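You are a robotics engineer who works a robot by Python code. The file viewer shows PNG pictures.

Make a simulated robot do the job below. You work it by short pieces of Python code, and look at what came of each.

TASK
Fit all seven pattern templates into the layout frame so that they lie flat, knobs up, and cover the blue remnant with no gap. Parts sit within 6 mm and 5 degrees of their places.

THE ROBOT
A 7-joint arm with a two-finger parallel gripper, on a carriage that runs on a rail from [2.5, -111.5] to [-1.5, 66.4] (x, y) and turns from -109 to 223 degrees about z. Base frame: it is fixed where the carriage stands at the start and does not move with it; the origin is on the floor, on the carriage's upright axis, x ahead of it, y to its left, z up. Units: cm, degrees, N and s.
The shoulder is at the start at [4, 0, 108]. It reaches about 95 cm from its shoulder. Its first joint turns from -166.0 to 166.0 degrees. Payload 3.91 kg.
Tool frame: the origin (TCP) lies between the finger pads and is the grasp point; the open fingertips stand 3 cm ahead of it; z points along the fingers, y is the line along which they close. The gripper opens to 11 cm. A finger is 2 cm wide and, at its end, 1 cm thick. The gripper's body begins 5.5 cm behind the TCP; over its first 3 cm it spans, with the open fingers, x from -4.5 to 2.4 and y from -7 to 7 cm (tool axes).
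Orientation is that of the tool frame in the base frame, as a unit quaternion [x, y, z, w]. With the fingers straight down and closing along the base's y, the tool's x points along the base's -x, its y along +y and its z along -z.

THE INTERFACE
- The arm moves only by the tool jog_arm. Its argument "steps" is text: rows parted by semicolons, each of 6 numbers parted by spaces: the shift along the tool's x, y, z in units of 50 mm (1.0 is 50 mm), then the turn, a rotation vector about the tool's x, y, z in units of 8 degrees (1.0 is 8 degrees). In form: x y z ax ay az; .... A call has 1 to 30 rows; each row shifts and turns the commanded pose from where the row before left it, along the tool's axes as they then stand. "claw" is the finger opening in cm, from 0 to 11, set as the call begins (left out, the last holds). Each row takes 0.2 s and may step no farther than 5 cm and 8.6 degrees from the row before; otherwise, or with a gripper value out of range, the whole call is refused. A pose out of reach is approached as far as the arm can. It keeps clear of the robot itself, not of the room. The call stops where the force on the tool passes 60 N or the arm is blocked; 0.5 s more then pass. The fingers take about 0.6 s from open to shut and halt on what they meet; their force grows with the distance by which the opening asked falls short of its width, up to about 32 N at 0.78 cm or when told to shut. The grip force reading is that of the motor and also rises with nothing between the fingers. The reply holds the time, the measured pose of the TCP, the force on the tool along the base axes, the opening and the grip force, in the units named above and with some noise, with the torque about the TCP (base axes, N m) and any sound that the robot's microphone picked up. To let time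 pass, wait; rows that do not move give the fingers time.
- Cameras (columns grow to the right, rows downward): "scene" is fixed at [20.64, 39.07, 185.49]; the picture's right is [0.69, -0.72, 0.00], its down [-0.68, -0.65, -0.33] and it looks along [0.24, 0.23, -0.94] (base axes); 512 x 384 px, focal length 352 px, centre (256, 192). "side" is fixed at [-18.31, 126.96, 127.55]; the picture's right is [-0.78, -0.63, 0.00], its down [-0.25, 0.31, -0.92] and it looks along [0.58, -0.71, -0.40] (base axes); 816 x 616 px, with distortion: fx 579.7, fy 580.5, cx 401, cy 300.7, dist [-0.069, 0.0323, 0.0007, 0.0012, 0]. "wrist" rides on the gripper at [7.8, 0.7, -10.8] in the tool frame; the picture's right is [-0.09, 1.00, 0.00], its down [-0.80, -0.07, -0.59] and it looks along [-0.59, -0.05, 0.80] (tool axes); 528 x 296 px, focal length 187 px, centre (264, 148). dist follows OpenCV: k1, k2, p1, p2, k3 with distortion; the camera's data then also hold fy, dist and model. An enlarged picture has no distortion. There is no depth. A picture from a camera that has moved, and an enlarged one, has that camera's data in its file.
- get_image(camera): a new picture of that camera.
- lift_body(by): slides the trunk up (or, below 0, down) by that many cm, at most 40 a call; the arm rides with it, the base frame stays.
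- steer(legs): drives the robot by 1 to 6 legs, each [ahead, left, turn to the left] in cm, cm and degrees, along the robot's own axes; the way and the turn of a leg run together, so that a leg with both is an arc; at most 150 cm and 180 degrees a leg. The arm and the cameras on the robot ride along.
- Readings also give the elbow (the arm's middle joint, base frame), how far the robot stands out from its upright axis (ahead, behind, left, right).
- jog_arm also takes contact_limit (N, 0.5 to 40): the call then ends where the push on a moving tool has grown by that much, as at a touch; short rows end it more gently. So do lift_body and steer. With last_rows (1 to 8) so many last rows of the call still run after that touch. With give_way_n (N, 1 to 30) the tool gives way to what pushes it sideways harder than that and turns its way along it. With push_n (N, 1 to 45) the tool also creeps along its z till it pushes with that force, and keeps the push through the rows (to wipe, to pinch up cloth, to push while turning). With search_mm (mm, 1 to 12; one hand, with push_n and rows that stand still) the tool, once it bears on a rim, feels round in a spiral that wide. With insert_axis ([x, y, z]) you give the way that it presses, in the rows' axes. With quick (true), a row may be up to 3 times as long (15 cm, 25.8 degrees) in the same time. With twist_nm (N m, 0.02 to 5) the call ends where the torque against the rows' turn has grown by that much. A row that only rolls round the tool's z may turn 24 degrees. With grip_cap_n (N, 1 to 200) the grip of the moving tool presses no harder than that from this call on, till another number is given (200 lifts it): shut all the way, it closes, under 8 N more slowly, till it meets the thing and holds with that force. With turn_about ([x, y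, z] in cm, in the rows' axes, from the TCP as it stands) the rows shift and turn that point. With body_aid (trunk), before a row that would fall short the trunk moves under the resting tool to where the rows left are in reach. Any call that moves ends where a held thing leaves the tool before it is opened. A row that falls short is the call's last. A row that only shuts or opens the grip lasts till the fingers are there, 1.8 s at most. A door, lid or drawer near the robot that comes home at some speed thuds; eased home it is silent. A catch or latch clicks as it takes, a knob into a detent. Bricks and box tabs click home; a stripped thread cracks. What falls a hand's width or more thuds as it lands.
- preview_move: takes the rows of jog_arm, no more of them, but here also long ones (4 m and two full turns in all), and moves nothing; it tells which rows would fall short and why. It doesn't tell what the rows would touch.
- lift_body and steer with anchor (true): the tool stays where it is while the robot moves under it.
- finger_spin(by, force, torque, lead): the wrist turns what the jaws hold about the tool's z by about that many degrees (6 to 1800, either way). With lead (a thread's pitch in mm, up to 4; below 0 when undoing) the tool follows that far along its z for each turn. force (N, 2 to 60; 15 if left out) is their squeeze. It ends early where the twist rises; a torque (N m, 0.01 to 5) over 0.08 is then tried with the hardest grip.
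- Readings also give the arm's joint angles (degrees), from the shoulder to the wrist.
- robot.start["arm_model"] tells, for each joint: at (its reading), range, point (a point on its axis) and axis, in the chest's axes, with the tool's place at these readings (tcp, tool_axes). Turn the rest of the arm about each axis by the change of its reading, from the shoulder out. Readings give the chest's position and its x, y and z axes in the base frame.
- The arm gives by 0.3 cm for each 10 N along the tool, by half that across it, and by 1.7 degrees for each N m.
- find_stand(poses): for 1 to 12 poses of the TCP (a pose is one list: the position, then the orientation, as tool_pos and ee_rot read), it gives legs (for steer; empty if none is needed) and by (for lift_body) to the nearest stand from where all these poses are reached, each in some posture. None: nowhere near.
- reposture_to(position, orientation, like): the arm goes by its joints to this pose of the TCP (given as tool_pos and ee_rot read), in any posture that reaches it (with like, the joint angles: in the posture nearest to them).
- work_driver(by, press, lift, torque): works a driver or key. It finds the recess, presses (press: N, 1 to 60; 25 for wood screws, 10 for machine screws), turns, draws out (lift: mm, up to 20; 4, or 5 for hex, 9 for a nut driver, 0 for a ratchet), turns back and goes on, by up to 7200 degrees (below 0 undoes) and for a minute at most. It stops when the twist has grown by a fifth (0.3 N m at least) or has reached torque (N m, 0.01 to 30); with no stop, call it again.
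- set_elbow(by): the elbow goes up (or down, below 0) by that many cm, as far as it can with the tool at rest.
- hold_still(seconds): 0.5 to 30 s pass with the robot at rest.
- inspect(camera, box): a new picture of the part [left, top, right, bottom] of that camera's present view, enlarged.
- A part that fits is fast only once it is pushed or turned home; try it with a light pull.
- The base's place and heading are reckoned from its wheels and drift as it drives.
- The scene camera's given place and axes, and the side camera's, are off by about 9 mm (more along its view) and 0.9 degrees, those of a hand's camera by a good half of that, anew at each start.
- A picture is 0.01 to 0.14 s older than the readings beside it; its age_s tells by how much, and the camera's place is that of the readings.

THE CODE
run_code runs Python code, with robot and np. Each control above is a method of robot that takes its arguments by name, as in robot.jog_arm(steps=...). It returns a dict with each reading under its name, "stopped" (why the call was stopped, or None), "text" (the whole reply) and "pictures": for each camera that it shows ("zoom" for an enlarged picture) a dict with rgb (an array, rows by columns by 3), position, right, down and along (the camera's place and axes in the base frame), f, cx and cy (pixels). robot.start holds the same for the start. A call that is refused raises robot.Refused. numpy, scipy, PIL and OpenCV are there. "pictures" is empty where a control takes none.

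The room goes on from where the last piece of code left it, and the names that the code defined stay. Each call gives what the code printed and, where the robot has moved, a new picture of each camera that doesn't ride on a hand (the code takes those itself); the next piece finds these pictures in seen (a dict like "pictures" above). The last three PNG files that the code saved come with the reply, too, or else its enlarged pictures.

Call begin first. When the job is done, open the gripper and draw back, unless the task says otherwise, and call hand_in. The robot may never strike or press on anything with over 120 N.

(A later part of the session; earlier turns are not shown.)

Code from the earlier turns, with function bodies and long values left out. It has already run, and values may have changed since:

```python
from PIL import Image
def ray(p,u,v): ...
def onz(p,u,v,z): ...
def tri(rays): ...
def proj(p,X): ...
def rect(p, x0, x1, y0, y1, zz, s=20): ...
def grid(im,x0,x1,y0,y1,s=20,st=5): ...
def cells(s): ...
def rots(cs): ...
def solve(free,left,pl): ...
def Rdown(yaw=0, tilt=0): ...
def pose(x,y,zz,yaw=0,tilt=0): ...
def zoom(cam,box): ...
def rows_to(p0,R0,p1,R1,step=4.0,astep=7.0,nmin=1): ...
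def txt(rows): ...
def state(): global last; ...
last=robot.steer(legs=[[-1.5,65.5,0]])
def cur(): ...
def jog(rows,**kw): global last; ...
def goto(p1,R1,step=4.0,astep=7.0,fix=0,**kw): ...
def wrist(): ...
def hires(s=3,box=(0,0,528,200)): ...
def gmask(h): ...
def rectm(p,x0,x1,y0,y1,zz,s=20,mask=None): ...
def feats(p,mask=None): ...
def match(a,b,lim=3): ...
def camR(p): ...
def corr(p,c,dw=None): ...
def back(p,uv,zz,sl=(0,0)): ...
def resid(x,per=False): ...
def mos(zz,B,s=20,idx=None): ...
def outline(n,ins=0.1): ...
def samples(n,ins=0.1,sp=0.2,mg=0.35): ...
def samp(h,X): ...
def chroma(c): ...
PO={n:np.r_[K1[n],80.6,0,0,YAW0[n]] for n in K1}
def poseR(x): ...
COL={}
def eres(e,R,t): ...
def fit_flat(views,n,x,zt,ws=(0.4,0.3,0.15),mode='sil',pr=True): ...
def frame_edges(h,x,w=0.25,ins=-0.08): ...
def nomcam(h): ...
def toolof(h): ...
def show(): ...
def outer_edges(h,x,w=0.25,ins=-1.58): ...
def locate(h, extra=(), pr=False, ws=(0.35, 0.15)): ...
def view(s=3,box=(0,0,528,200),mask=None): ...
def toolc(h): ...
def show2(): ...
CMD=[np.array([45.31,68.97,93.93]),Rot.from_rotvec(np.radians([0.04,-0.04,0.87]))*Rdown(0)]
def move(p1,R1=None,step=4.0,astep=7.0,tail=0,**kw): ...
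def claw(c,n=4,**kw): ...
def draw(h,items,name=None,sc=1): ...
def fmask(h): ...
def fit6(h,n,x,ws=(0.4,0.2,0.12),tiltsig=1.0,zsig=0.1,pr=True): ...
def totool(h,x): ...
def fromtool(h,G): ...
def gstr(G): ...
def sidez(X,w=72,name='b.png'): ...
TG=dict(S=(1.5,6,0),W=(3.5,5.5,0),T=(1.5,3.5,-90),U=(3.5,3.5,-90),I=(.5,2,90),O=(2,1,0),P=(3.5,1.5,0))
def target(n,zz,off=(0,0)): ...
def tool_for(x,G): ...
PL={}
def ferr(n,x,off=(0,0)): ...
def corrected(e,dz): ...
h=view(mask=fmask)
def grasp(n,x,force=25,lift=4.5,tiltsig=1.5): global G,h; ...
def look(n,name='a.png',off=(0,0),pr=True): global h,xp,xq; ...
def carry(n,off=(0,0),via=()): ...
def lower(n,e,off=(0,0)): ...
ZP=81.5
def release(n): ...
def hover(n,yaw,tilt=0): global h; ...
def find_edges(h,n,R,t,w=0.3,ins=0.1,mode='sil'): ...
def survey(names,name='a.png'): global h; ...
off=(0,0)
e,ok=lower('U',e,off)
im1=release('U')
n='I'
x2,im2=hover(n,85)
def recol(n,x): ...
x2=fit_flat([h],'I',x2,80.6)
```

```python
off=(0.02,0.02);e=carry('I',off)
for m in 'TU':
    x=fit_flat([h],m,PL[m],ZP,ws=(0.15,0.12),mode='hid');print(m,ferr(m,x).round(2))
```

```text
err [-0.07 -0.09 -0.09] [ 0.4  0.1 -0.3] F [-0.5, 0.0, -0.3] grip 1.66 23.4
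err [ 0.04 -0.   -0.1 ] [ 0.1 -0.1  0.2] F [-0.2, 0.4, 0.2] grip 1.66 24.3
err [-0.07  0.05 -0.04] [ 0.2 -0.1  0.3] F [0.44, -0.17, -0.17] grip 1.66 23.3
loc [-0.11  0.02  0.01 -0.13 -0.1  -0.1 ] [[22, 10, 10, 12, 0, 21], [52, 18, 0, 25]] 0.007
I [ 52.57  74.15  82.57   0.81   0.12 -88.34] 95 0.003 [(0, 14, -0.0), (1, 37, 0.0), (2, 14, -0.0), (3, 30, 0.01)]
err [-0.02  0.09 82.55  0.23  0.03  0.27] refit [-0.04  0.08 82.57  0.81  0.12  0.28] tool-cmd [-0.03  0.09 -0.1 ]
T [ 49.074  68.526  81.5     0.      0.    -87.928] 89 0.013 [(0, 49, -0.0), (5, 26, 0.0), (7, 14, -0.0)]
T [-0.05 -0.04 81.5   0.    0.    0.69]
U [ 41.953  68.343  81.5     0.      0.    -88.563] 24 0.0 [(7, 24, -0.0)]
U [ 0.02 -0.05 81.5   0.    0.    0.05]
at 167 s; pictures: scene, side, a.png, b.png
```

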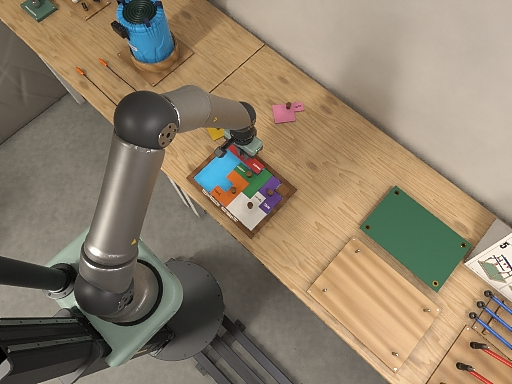

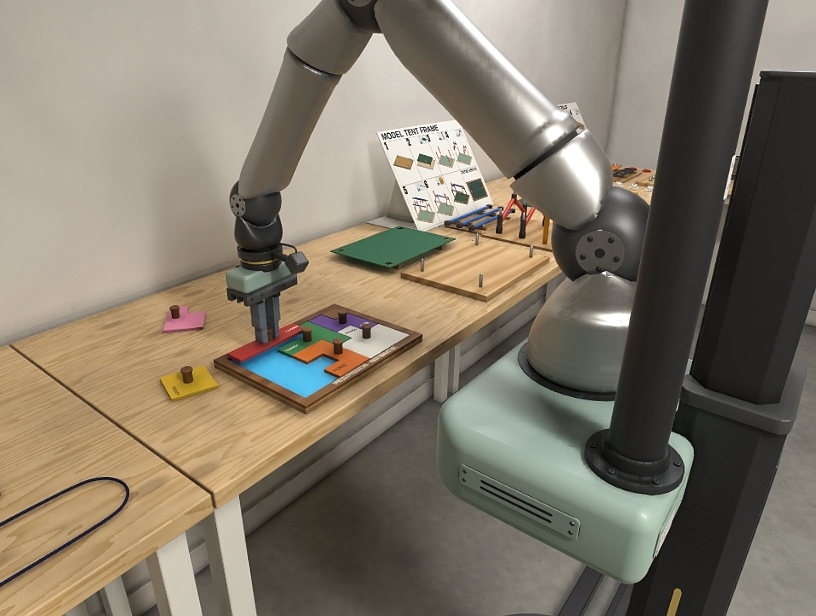

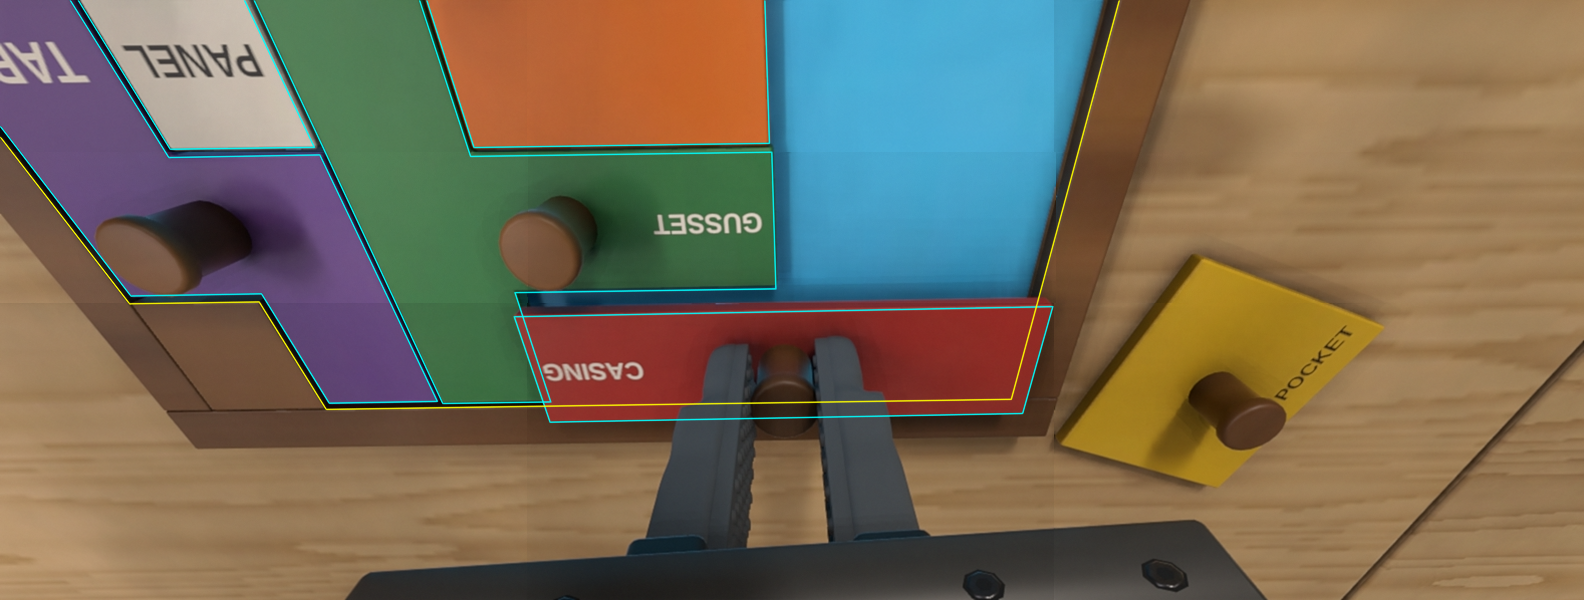

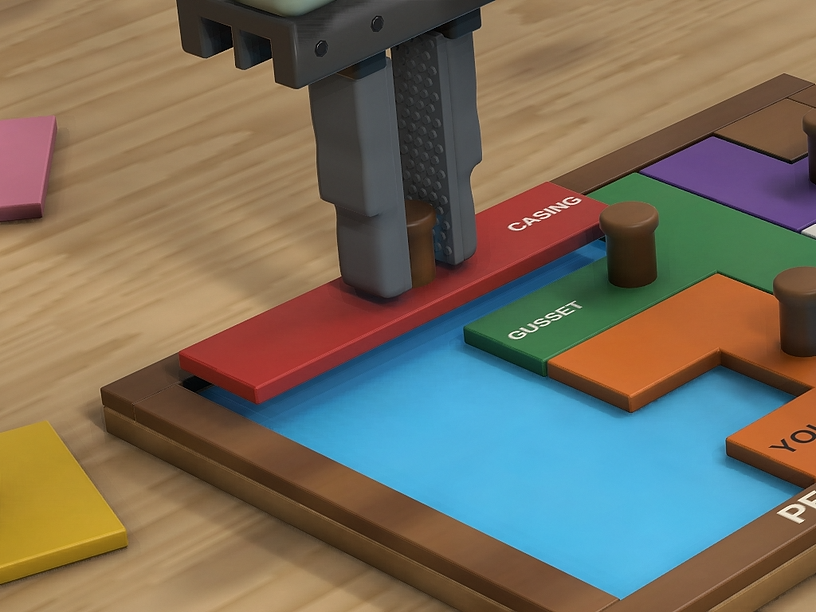

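```python
e[1]*=0.8;e[5]*=0.7;e,ok=lower('I',e,off);print(ok)
```

```text
err [ 0.03  0.   -0.01] [0.1 0.  0. ] F [0.06, 0.08, 0.03] grip 1.66 23.7
err [-0.01 -0.05 82.25  0.28  0.01 -0.24] refit [-0.03 -0.06 82.27  0.63  0.15 -0.19] tool-cmd [-0.04  0.02 -0.05]
err [-0.1   0.09  0.02] [ 0.1 -0.1 -0.2] F [-0.29, -0.42, -0.39] grip 1.66 23.9
err [ 0.    0.03 81.7   0.3   0.01 -0.24] refit [-0.01  0.02 81.71  0.34  0.07 -0.31] tool-cmd [-0.04  0.07 -0.07]
STOPPED stopped in row 3: the force on the tool changed by as much as was asked; the commanded pose now lies on the row's line, as far along as the tool got
err [0.01 0.21 0.06] [ 0.1 -0.1  0.2] F [-0.55, 0.17, 2.79] grip 1.66 23.1
loc [-0.11  0.05 -0.11 -0.14 -0.23 -0.01] [[23, 10, 10, 8, 0, 20], [52, 14, 0, 27]] 0.003
I [ 52.66  73.93  81.52  -2.59   2.57 -86.42] 109 0.016 [(0, 14, 0.02), (1, 51, -0.01), (2, 14, 0.01), (3, 30, -0.01)]
err [-0.01  0.03 81.49  0.3   0.02  0.3 ] refit [ 0.04 -0.14 81.52 -2.59  2.57  2.2 ] tool-cmd [-0.05 -0.11 -0.06]
True
at 170 s; pictures: scene, side, a.png, b.png
```

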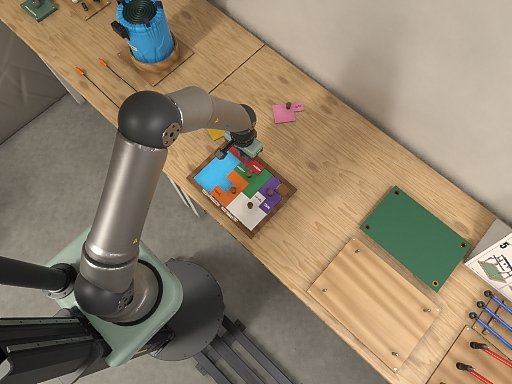

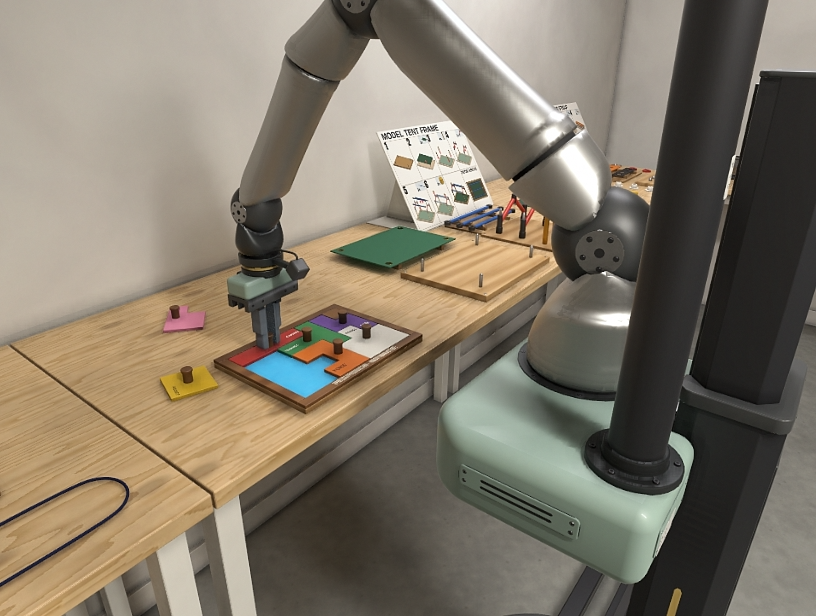

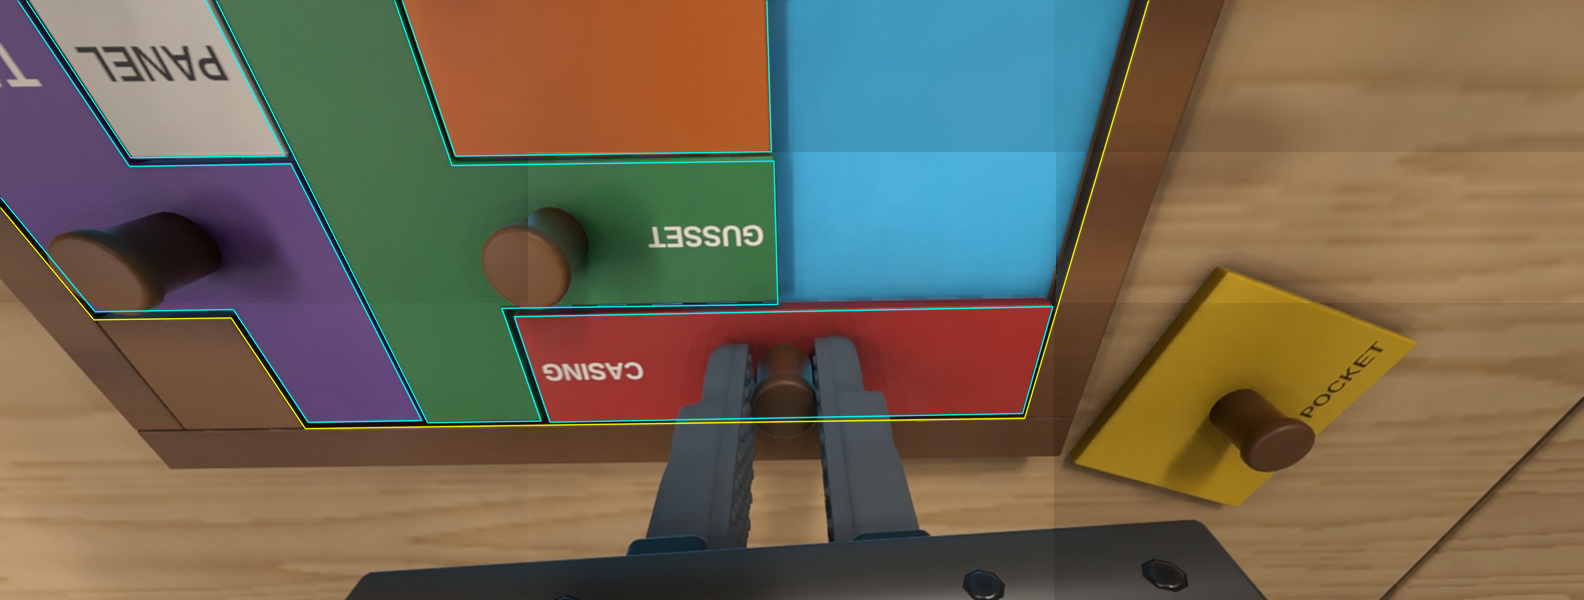

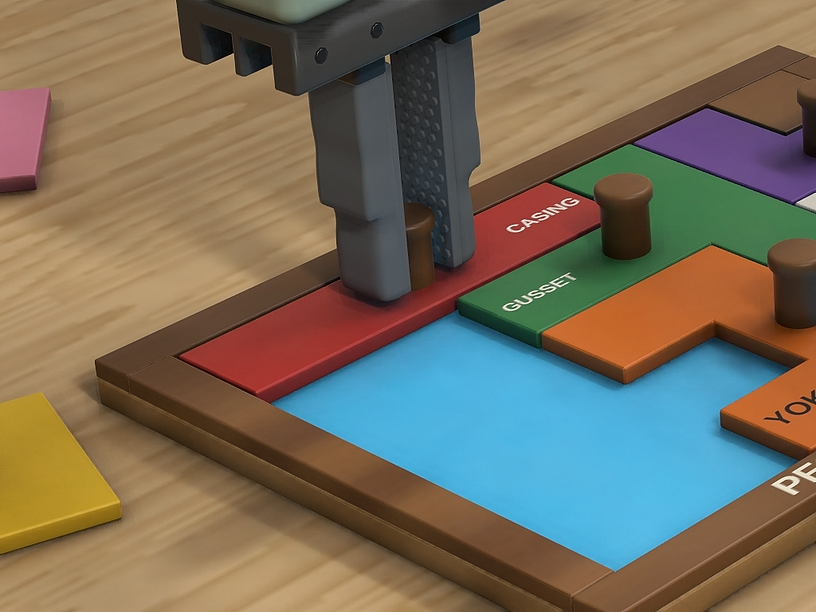

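```python
PL['I']=target('I',ZP,(0.01,0.04))
im1=release('I');Image.fromarray(im1).save('a.png')
n='P';x=PO[n]
for tl in (6,9,12,15):
    R=Rdown(12,tl);p=np.r_[x[:2],82.6]-R.apply([0,0,1.5])
    rows=rows_to(CMD[0],CMD[1],p+[-1,0,6],R,8,10)+rows_to(p+[-1,0,6],R,p,R,2)
    print(tl,p.round(2),robot.preview_move(steps=txt(rows))['text'])
```

```text
err [0.13 0.2  0.02] [ 0.1  0.1 -0. ] F [-0.5, 0.4, -0.4] grip 3.65 0.0
loc [-0.05  0.04 -0.1  -0.08 -0.07 -0.11] [[54, 10, 10, 21, 0, 32], [50, 29, 0, 22]] 0.009
I [ 52.614  74.078  81.5     0.      0.    -88.365] 64 0.001 [(0, 14, 0.0), (2, 14, 0.0), (3, 36, 0.0)]
    I off [0.02 0.03 0.25]
tool-cmd [ 0.08  0.08 -0.02]
6 [76.45 76.94 84.09] every row is in reach
9 [76.37 76.93 84.08] every row is in reach
12 [76.3  76.91 84.07] every row is in reach
15 [76.22 76.9  84.05] every row is in reach
at 173 s; pictures: scene, side, a.png
```

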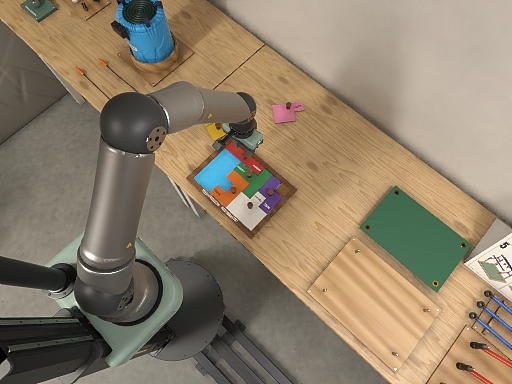

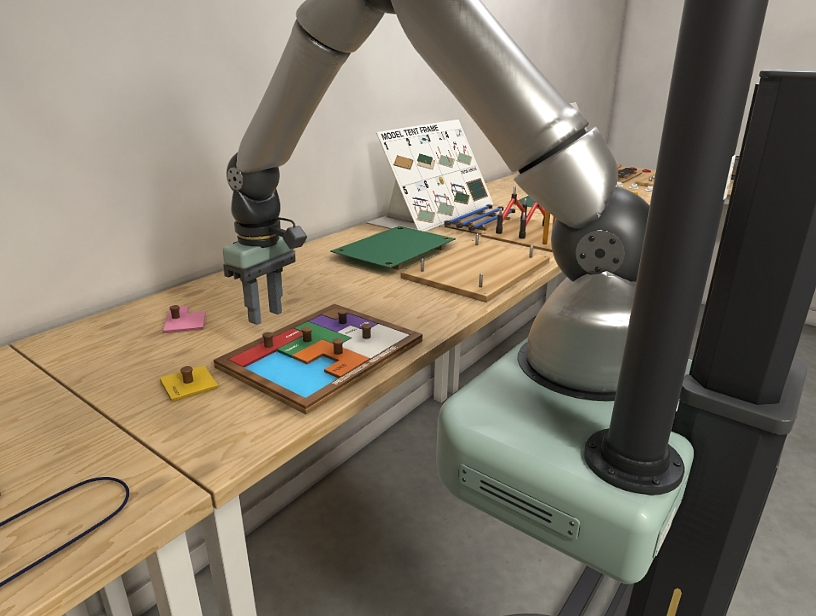

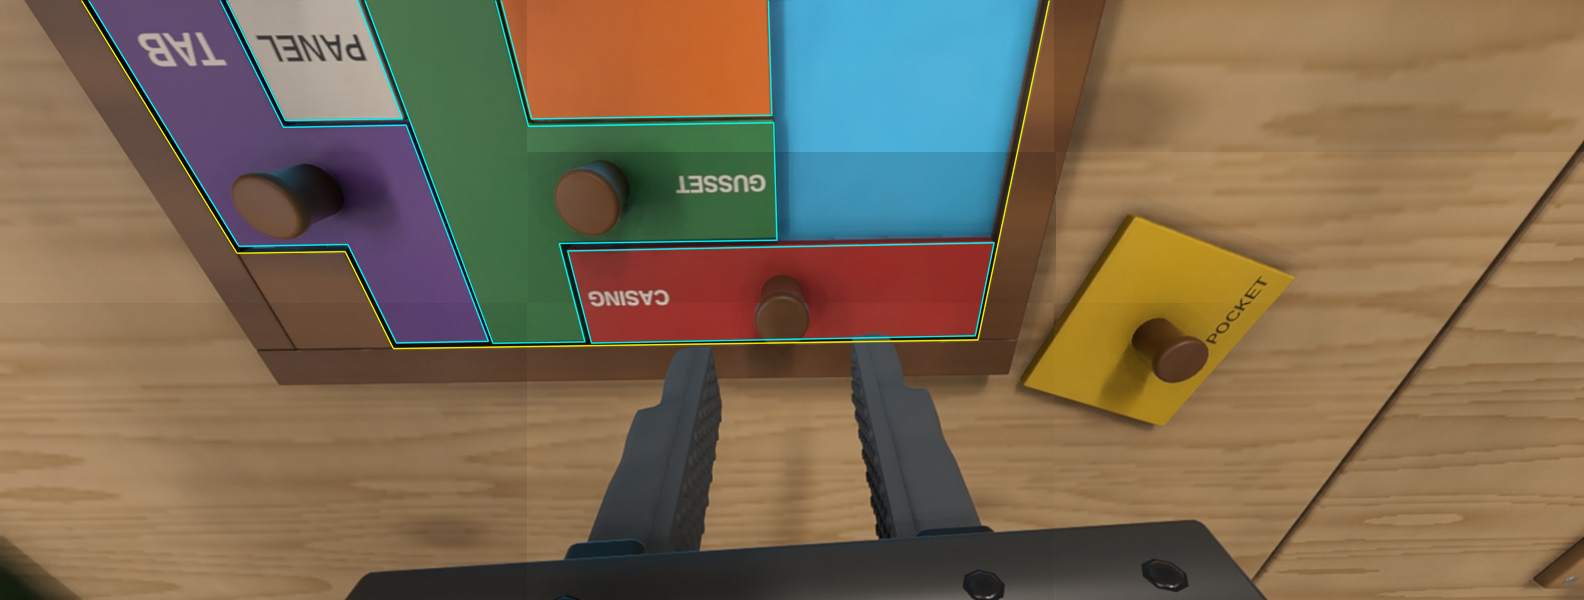

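```python
R=Rdown(15,11);pg=np.r_[x[:2],82.6]-R.apply([0,0,1.5])
print(move(pg+[-1,0,6],R,step=3,claw=4.5));print(move(pg+[0,0,3],step=1.5,tail=2),last['joint angles'])
h=view(mask=fmask);x2=fit_flat([h],n,x,80.6);print(toolc(h)[0],CMD[0],'moved',(x2-x).round(2))
draw(h,[(n,x2,.1)],'a.png');sidez(np.r_[x[:2],83]);
```

```text
err [ 0.   -0.1  -0.03] [-0.1  0.4  0. ] F [0.1, -0.6, 0.2] grip 4.53 0.1
err [ 0.12 -0.06  0.1 ] [-0.1  0.3 -0.1] F [0.52, -0.22, -0.13] grip 4.53 0.1 [-9.6, 68.0, -2.7, 46.9, 4.4, 54.6, -8.0]
P [76.642 77.001 80.6    0.     0.    52.349] 132 0.01 [(0, 40, 0.01), (2, 15, 0.0), (3, 15, 0.02), (4, 31, 0.01), (5, 31, 0.01)]
[76.35266488 76.89472411 87.09878245] [76.32520512 76.90214897 87.07244078] moved [0.04 0.02 0.   0.   0.   0.15]
at 177 s; pictures: scene, side, a.png, b.png
```

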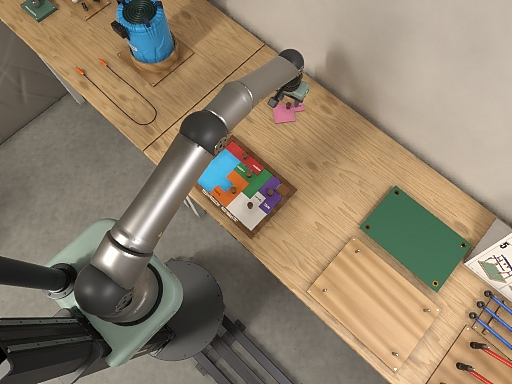

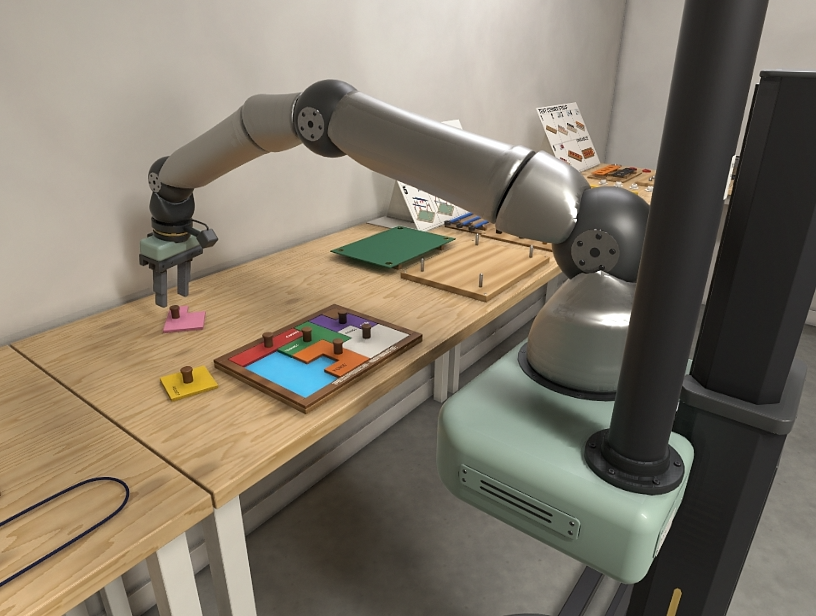

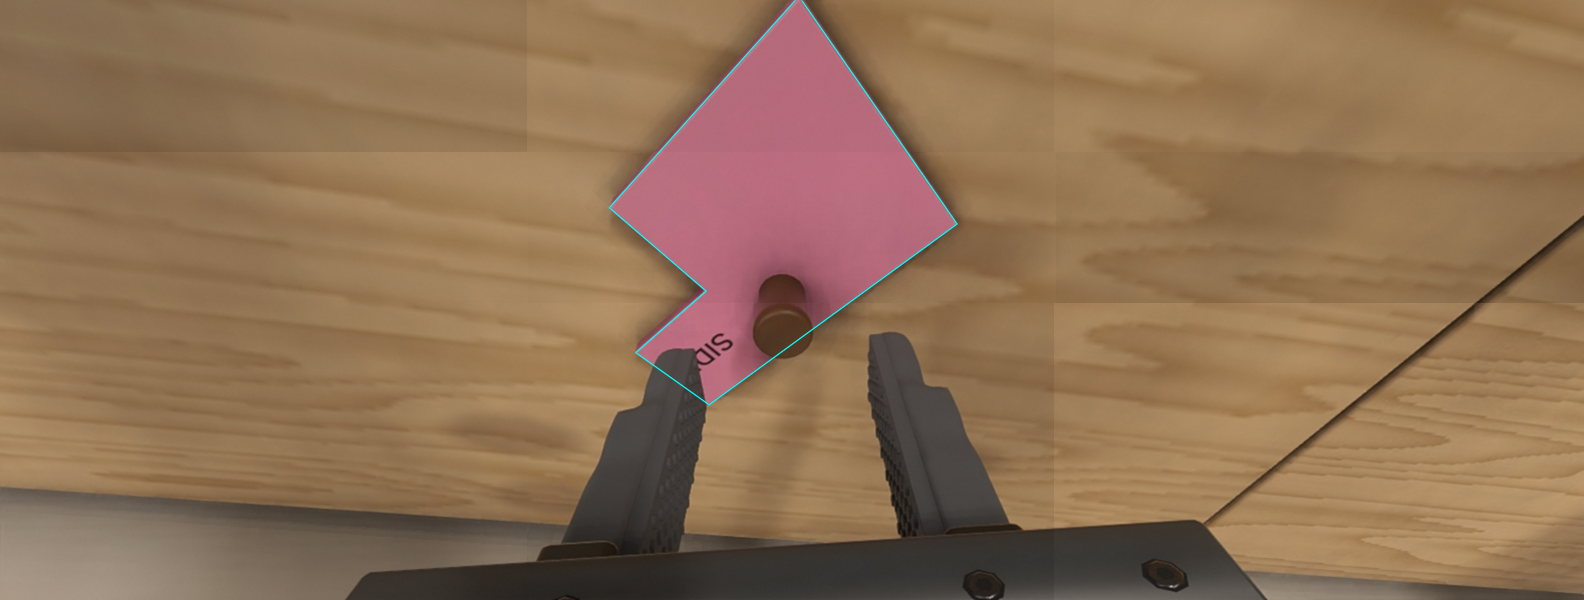

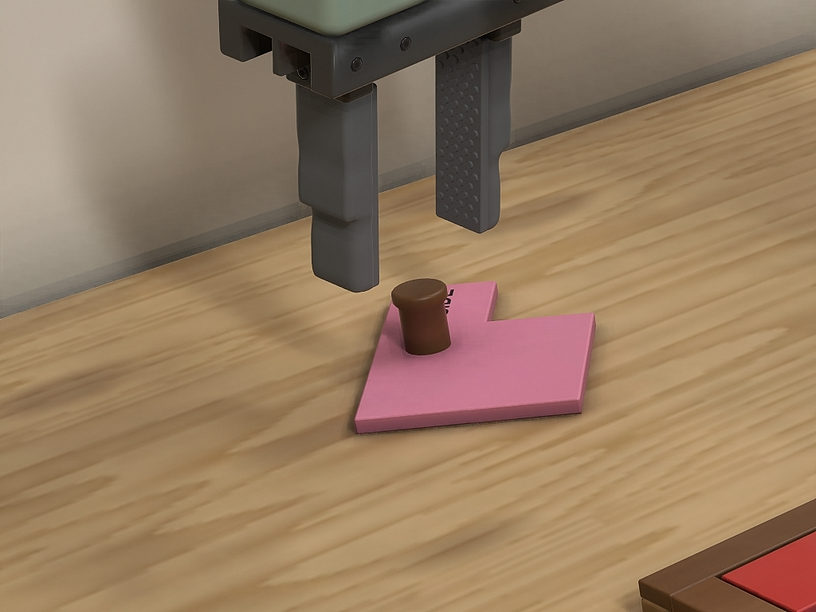

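```python
print(move(pg+[0,0,0.03],step=1,tail=2,contact_limit=6))
h=view(mask=fmask);x1=fit6(h,n,x2,tiltsig=0.1);G=totool(h,x1)
cap=G[0]+G[1].apply([0,0,2.0]);print('cap in tool',cap.round(2))
if not last['stopped'] and np.linalg.norm(cap[:2])<0.3:
    claw(2.4,3);print(claw(0,7,grip_cap_n=28))
    h=view(mask=fmask);x1=fit6(h,n,x1,tiltsig=0.1);G=totool(h,x1);print('shut',gstr(G));im1=draw(h,[(n,x1,.1)]);Gs=G
    print(move(CMD[0]+[-0.5,0,4.5],step=1,tail=2))
    h=view(mask=fmask);x1=fit6(h,n,fromtool(h,G),tiltsig=1.5);G=totool(h,x1);print('lifted',gstr(G))
    Image.fromarray(np.vstack([im1,draw(h,[(n,x1,.1)])])).save('a.png');sidez(x1[:3])
```

```text
err [-0.11 -0.   -0.08] [0.  0.2 0. ] F [-0.23, -0.03, -0.06] grip 4.53 0.1
P [76.47 77.02 80.59 -0.    0.03 52.1 ] 105 0.009 [(0, 28, -0.01), (3, 13, 0.01), (4, 32, -0.0), (5, 32, -0.0)]
cap in tool [-0.01 -0.    1.47]
(1.63, 24.6, [0.06, -0.17, -0.12], [-0.01, -0.01, 0.01])
P [76.47 77.05 80.58 -0.    0.05 52.27] 116 0.001 [(0, 17, 0.0), (1, 5, -0.01), (2, 15, 0.0), (3, 15, 0.01), (4, 32, 0.0), (5, 32, 0.0)]
shut [0.358 0.019 3.438] [ 6.57  8.55 37.88]
err [ 0.08  0.08 -0.09] [-0.1  0.2  0. ] F [-0.08, 0.06, -0.06] grip 1.63 24.0
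P [76.1  77.   84.93 -0.03  0.07 52.3 ] 116 0.001 [(0, 17, 0.0), (1, 5, -0.0), (2, 15, 0.0), (3, 15, -0.0), (4, 32, -0.0), (5, 32, -0.0)]
lifted [0.359 0.018 3.45 ] [ 6.45  8.57 37.84]
at 183 s; pictures: scene, side, a.png, b.png
```

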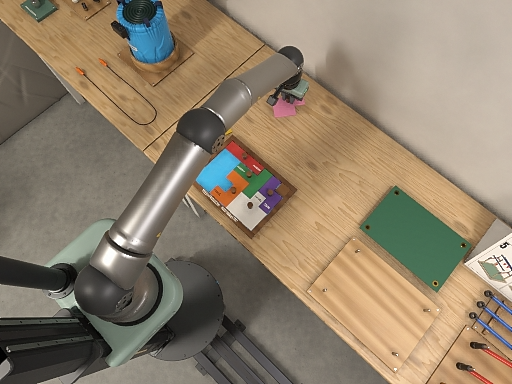

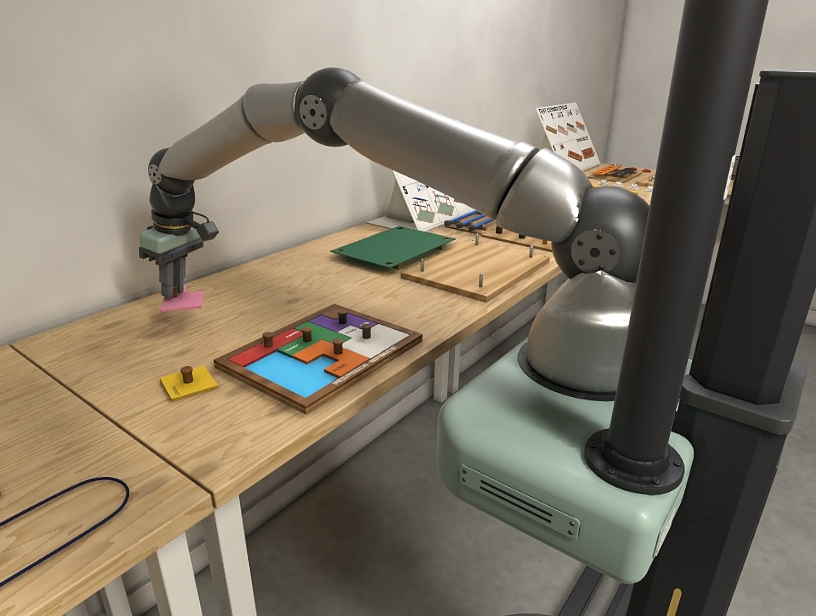

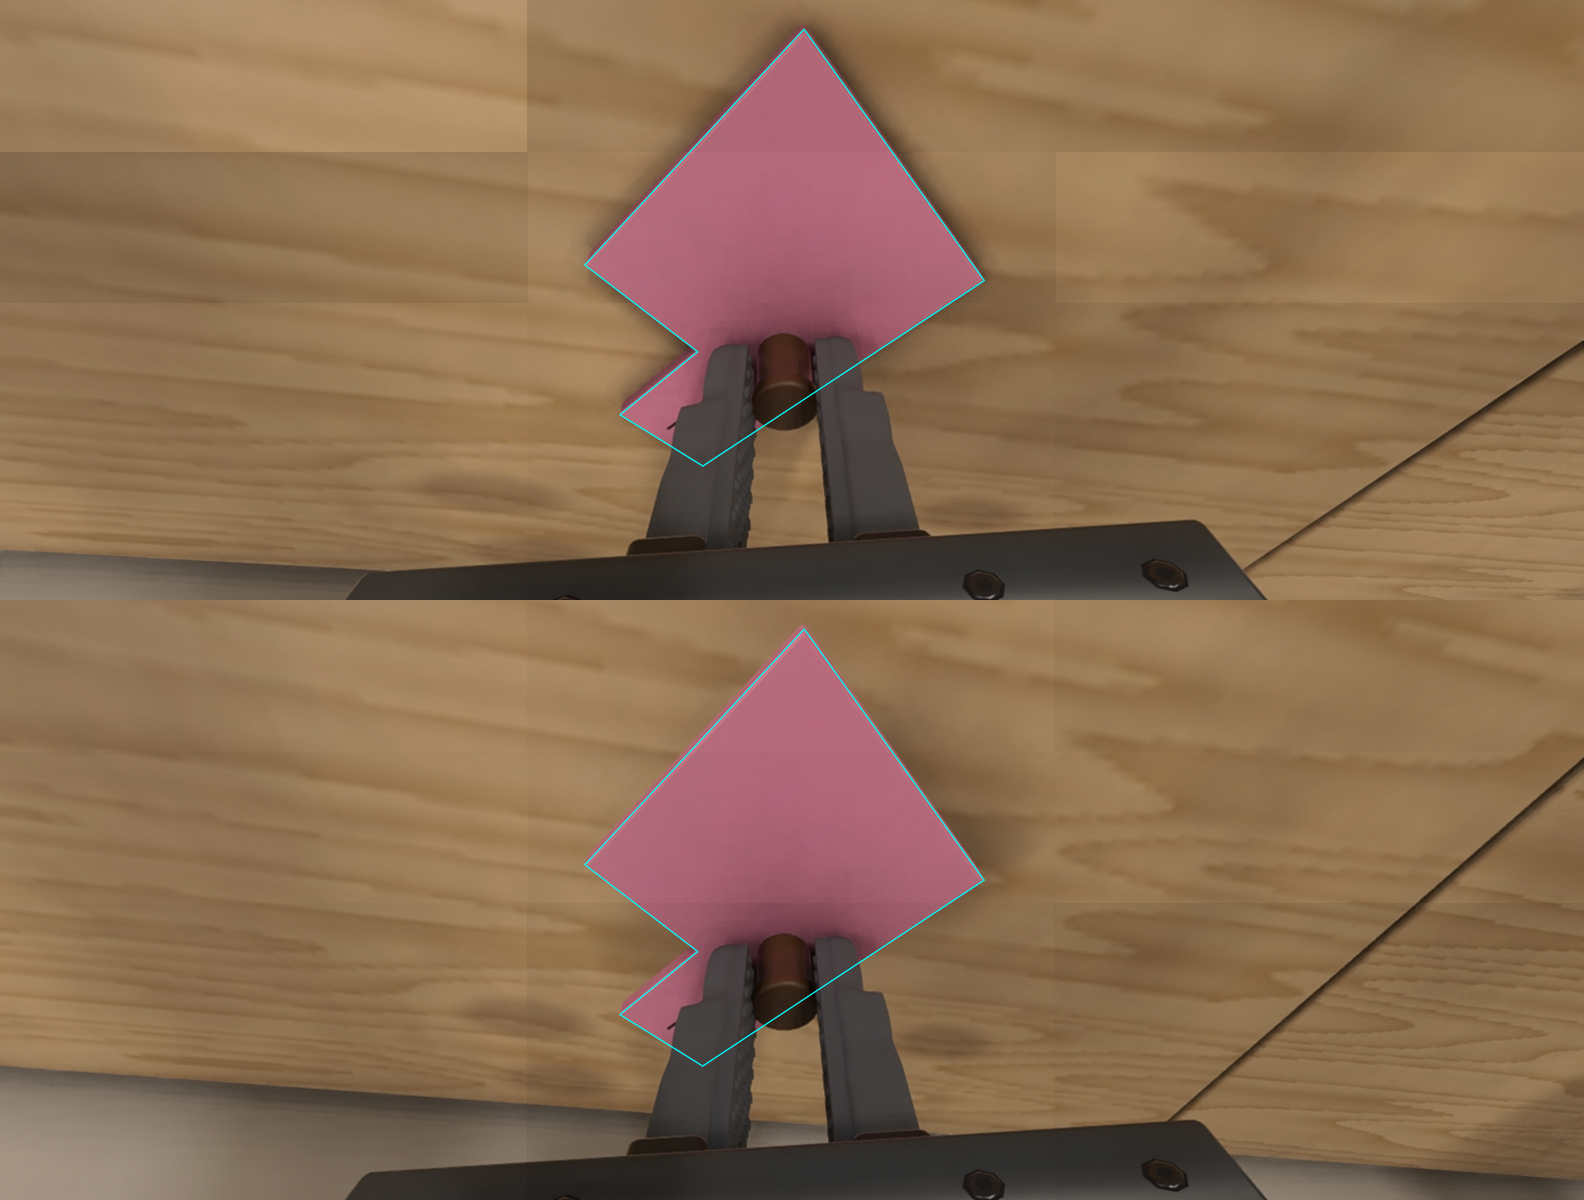

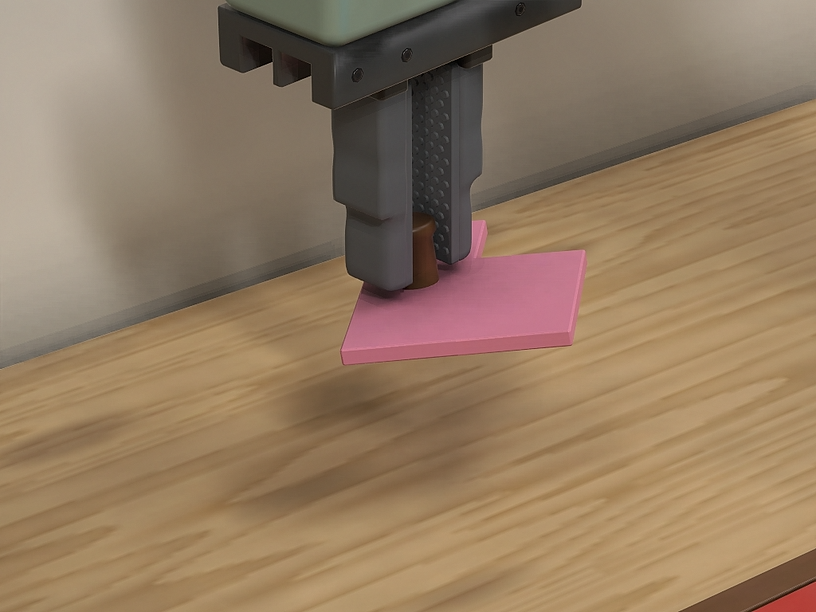

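```python
off=(-0.01,0.0);e=carry('P',off,via=[[66,77,89.95]]);print(last['joint angles'])
for m in 'U':
    x=fit_flat([h],m,PL[m],ZP,ws=(0.15,0.12),mode='hid');print(m,ferr(m,x).round(2))
```

```text
err [-0.06 -0.05 -0.04] [0.  0.1 0.1] F [0.8, 0.6, -0.3] grip 1.63 24.1
err [-0.06  0.17 -0.02] [0.  0.1 0.1] F [1.0, 1.2, -0.7] grip 1.63 23.8
err [ 0.08  0.03 -0.1 ] [0.1 0.4 0.1] F [-0.2, -0.1, -0.8] grip 1.63 23.8
err [ 0.05 -0.06  0.1 ] [0.1 0.4 0.2] F [-0.13, -0.09, 0.26] grip 1.63 24.2
loc [ 0.01 -0.06  0.05  0.07 -0.11 -0.04] [[21, 0, 0, 12, 52, 32], [14, 10, 0, 28]] 0.011
P [41.68 75.47 82.86  0.36  0.16  1.53] 116 0.004 [(0, 17, 0.0), (1, 5, -0.01), (2, 15, 0.01), (3, 15, 0.0), (4, 32, 0.0), (5, 32, 0.0)]
err [-0.03 -0.12 82.8   0.12  0.26  0.19] refit [-0.06 -0.11 82.86  0.36  0.16  0.14] tool-cmd [-0.01 -0.13  0.15]
[-39.5, 32.4, -22.8, 129.9, 13.5, 14.3, 43.8]
U [ 41.967  68.343  81.5     0.      0.    -88.556] 13 0.001 [(7, 13, -0.0)]
U [ 0.04 -0.05 81.5   0.    0.    0.06]
at 190 s; pictures: scene, side, a.png, b.png
```

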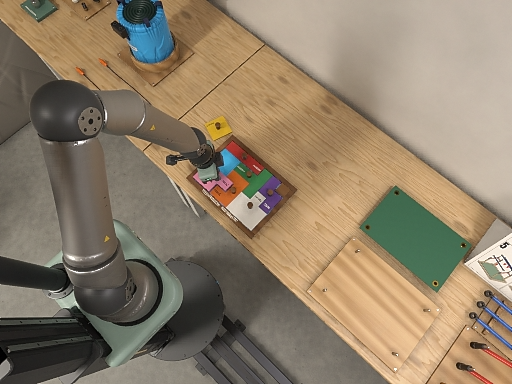

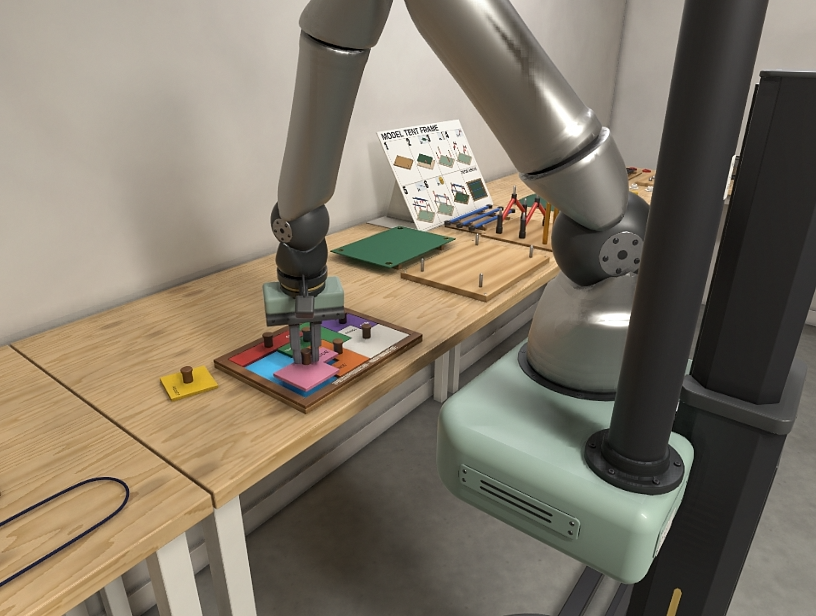

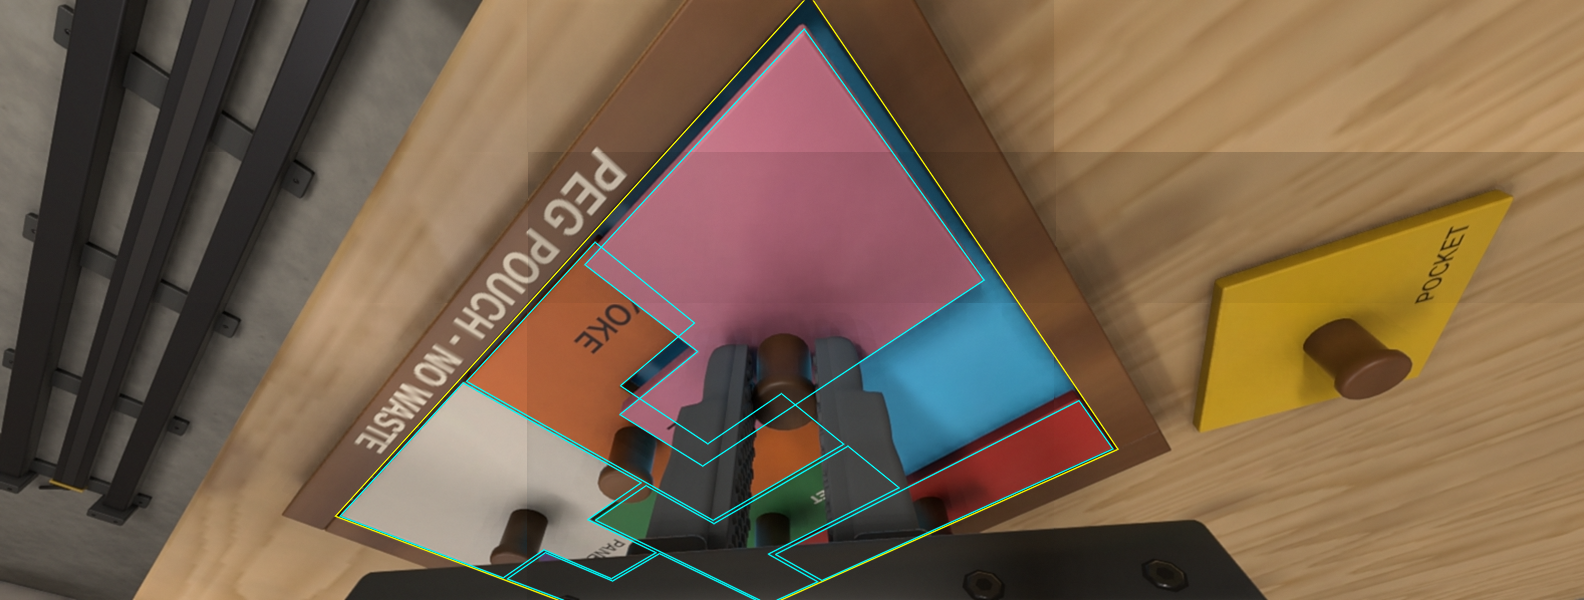

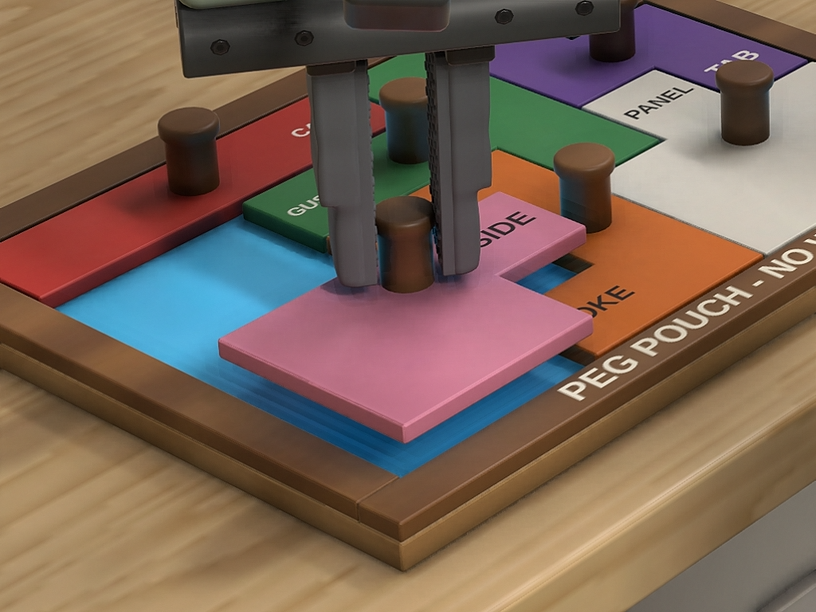

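```python
off=(0.0,0.0)
e2=e.copy();e2[:2]*=0.6;e2[5]*=0.6
p,R=corrected(e2,-0.2);print(move(p,R,tail=2,contact_limit=3));e=look(n,None,off,pr=False)
e2=e.copy();e2[:2]*=0.6;e2[5]*=0.6;e2[2]=0.5*(e[2]+82.45)
e,ok=lower('P',e2,off);print(ok)
```

```text
err [-0.04 -0.16  0.15] [0.1 0.4 0.3] F [0.27, -0.04, -0.36] grip 1.63 23.9
err [-0.11 -0.04 82.59  0.12  0.27  0.21] refit [-0.19 -0.02 82.69  0.62 -0.42  0.42] tool-cmd [-0.1  -0.12  0.14]
err [-0.08 -0.03  0.04] [-0.   0.2 -0.1] F [-0.35, 0.32, -0.55] grip 1.63 23.9
err [-0.06  0.04 82.23  0.11  0.31 -0.3 ] refit [-0.25  0.19 82.48  0.95  0.85 -0.32] tool-cmd [-0.12 -0.06  0.1 ]
err [-0.03 -0.07  0.05] [0.1 0.5 0.2] F [0.34, -0.21, 0.2] grip 1.63 23.8
err [ 0.06 -0.01 81.64  0.04  0.3   0.22] refit [-0.12  0.15 81.91  0.43  0.31  0.41] tool-cmd [-0.04 -0.08  0.02]
STOPPED stopped in row 3: the force on the tool changed by as much as was asked; the commanded pose now lies on the row's line, as far along as the tool got
err [-0.02  0.01  0.14] [-0.1  0.3  0.2] F [-1.35, -0.6, 1.93] grip 1.63 24.0
loc [-0.03  0.08  0.06 -0.03 -0.03  0.05] [[9, 0, 0, 4, 51, 35], [7, 6]] 0.01
P [41.74 75.75 81.63 -0.09 -0.2   2.14] 116 0.015 [(0, 18, 0.0), (1, 4, -0.0), (2, 15, -0.01), (3, 15, -0.0), (4, 32, 0.01), (5, 32, -0.0)]
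err [-0.    0.09 81.53  0.03  0.3  -0.11] refit [-0.01  0.16 81.63 -0.09 -0.2   0.76] tool-cmd [-0.02  0.01 -0.01]
True
at 194 s; pictures: scene, side, a.png, b.png
```

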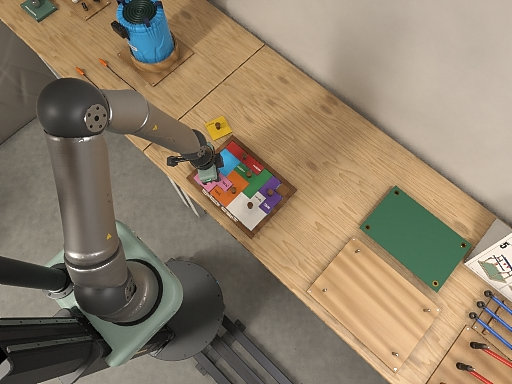

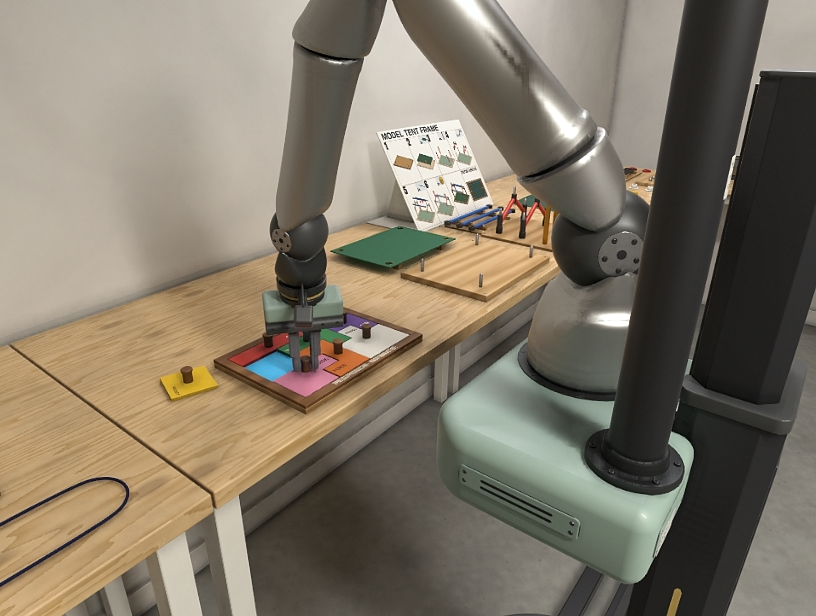

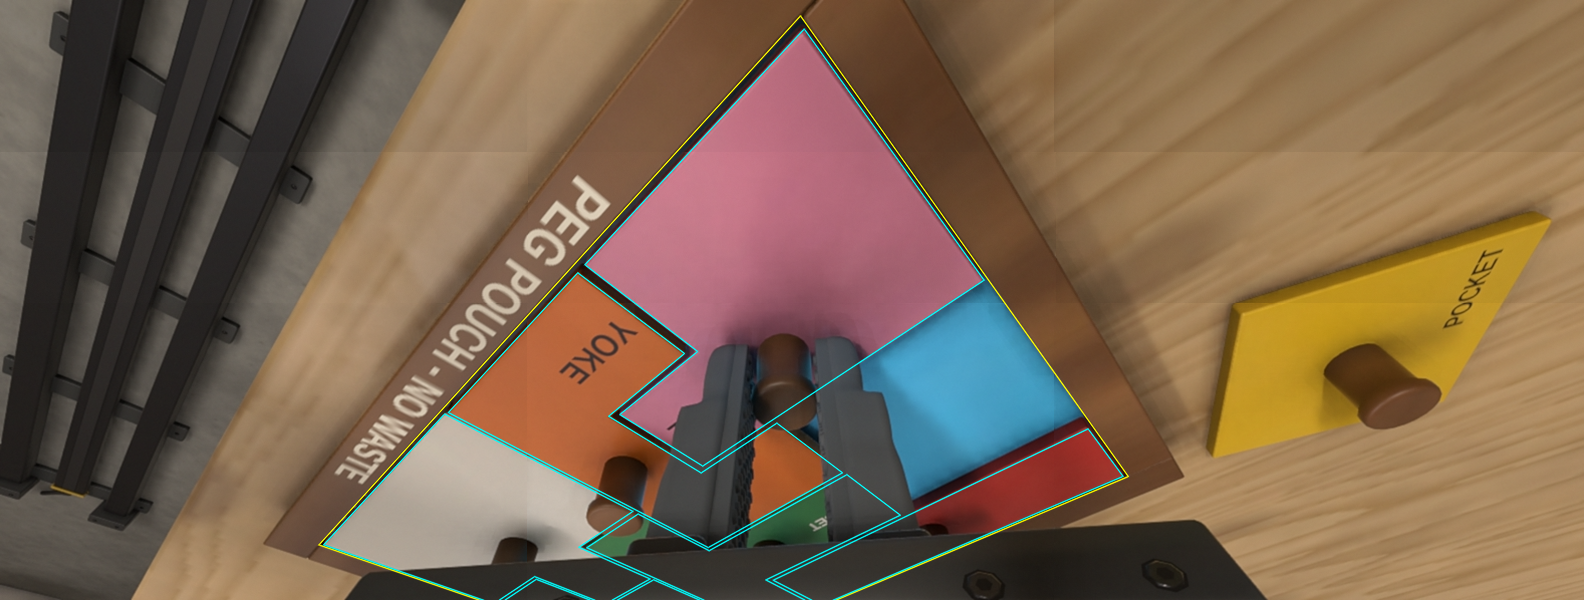

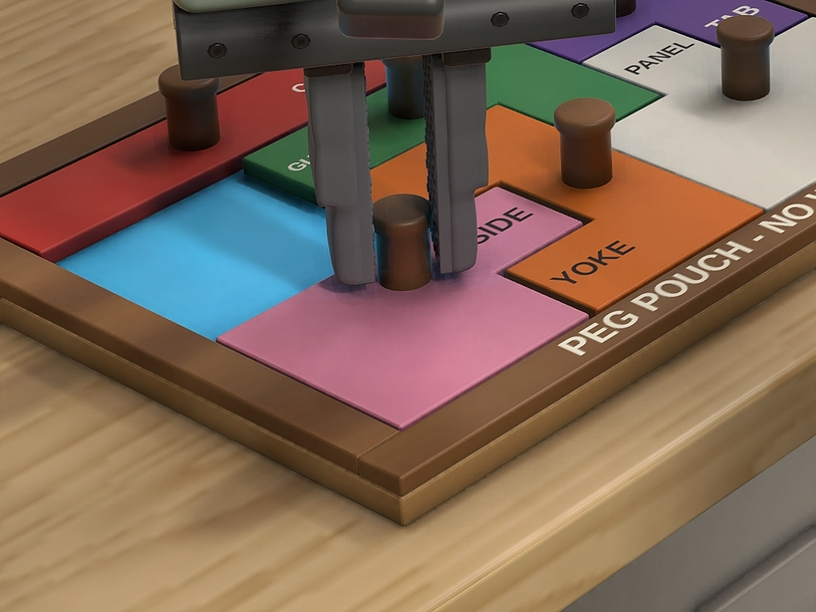

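```python
PL['P']=target('P',ZP,(0,0.08))
im1=release('P')
print(move(CMD[0]+[2,0,1],Rdown(-20)))
n='O';x2,im2=hover(n,-13)
Image.fromarray(np.vstack([im1,im2])).save('a.png')
```

```text
err [-0.2   0.04  0.1 ] [0.1 0.  0. ] F [-1.0, -0.7, -0.6] grip 3.64 0.1
loc [ 0.1  -0.03 -0.04 -0.04 -0.09  0.11] [[25, 0, 0, 31, 76, 57], [20, 27]] 0.01
P [41.791 75.615 81.5    0.     0.     1.438] 58 0.001 [(0, 39, -0.0), (1, 4, 0.01), (3, 15, 0.0)]
    P off [0.04 0.02 0.05]
tool-cmd [-0.07  0.07  0.09]
err [0.07 0.07 0.04] [-0.  -0.2  0.3] F [0.1, 0.3, -0.7] grip 3.64 0.1
err [ 0.2   0.03 -0.18] [-0.1  0.1  0. ] F [0.0, -0.6, -0.3] grip 4.54 0.1
err [-0.05 -0.08 -0.04] [0. 0. 0.] F [-0.5, 0.1, 0.2] grip 4.54 0.0 [-31.8, 46.9, -11.2, 91.6, 12.2, 42.6, 28.5]
O [ 54.427  88.492  80.6     0.      0.    -16.99 ] 94 0.01 [(0, 26, -0.01), (1, 19, -0.01), (2, 32, -0.01), (3, 17, -0.01)]
[54.44989323 88.40924023 86.80902998] moved [-0.07  0.03  0.    0.    0.    0.15]
at 200 s; pictures: scene, side, a.png
```

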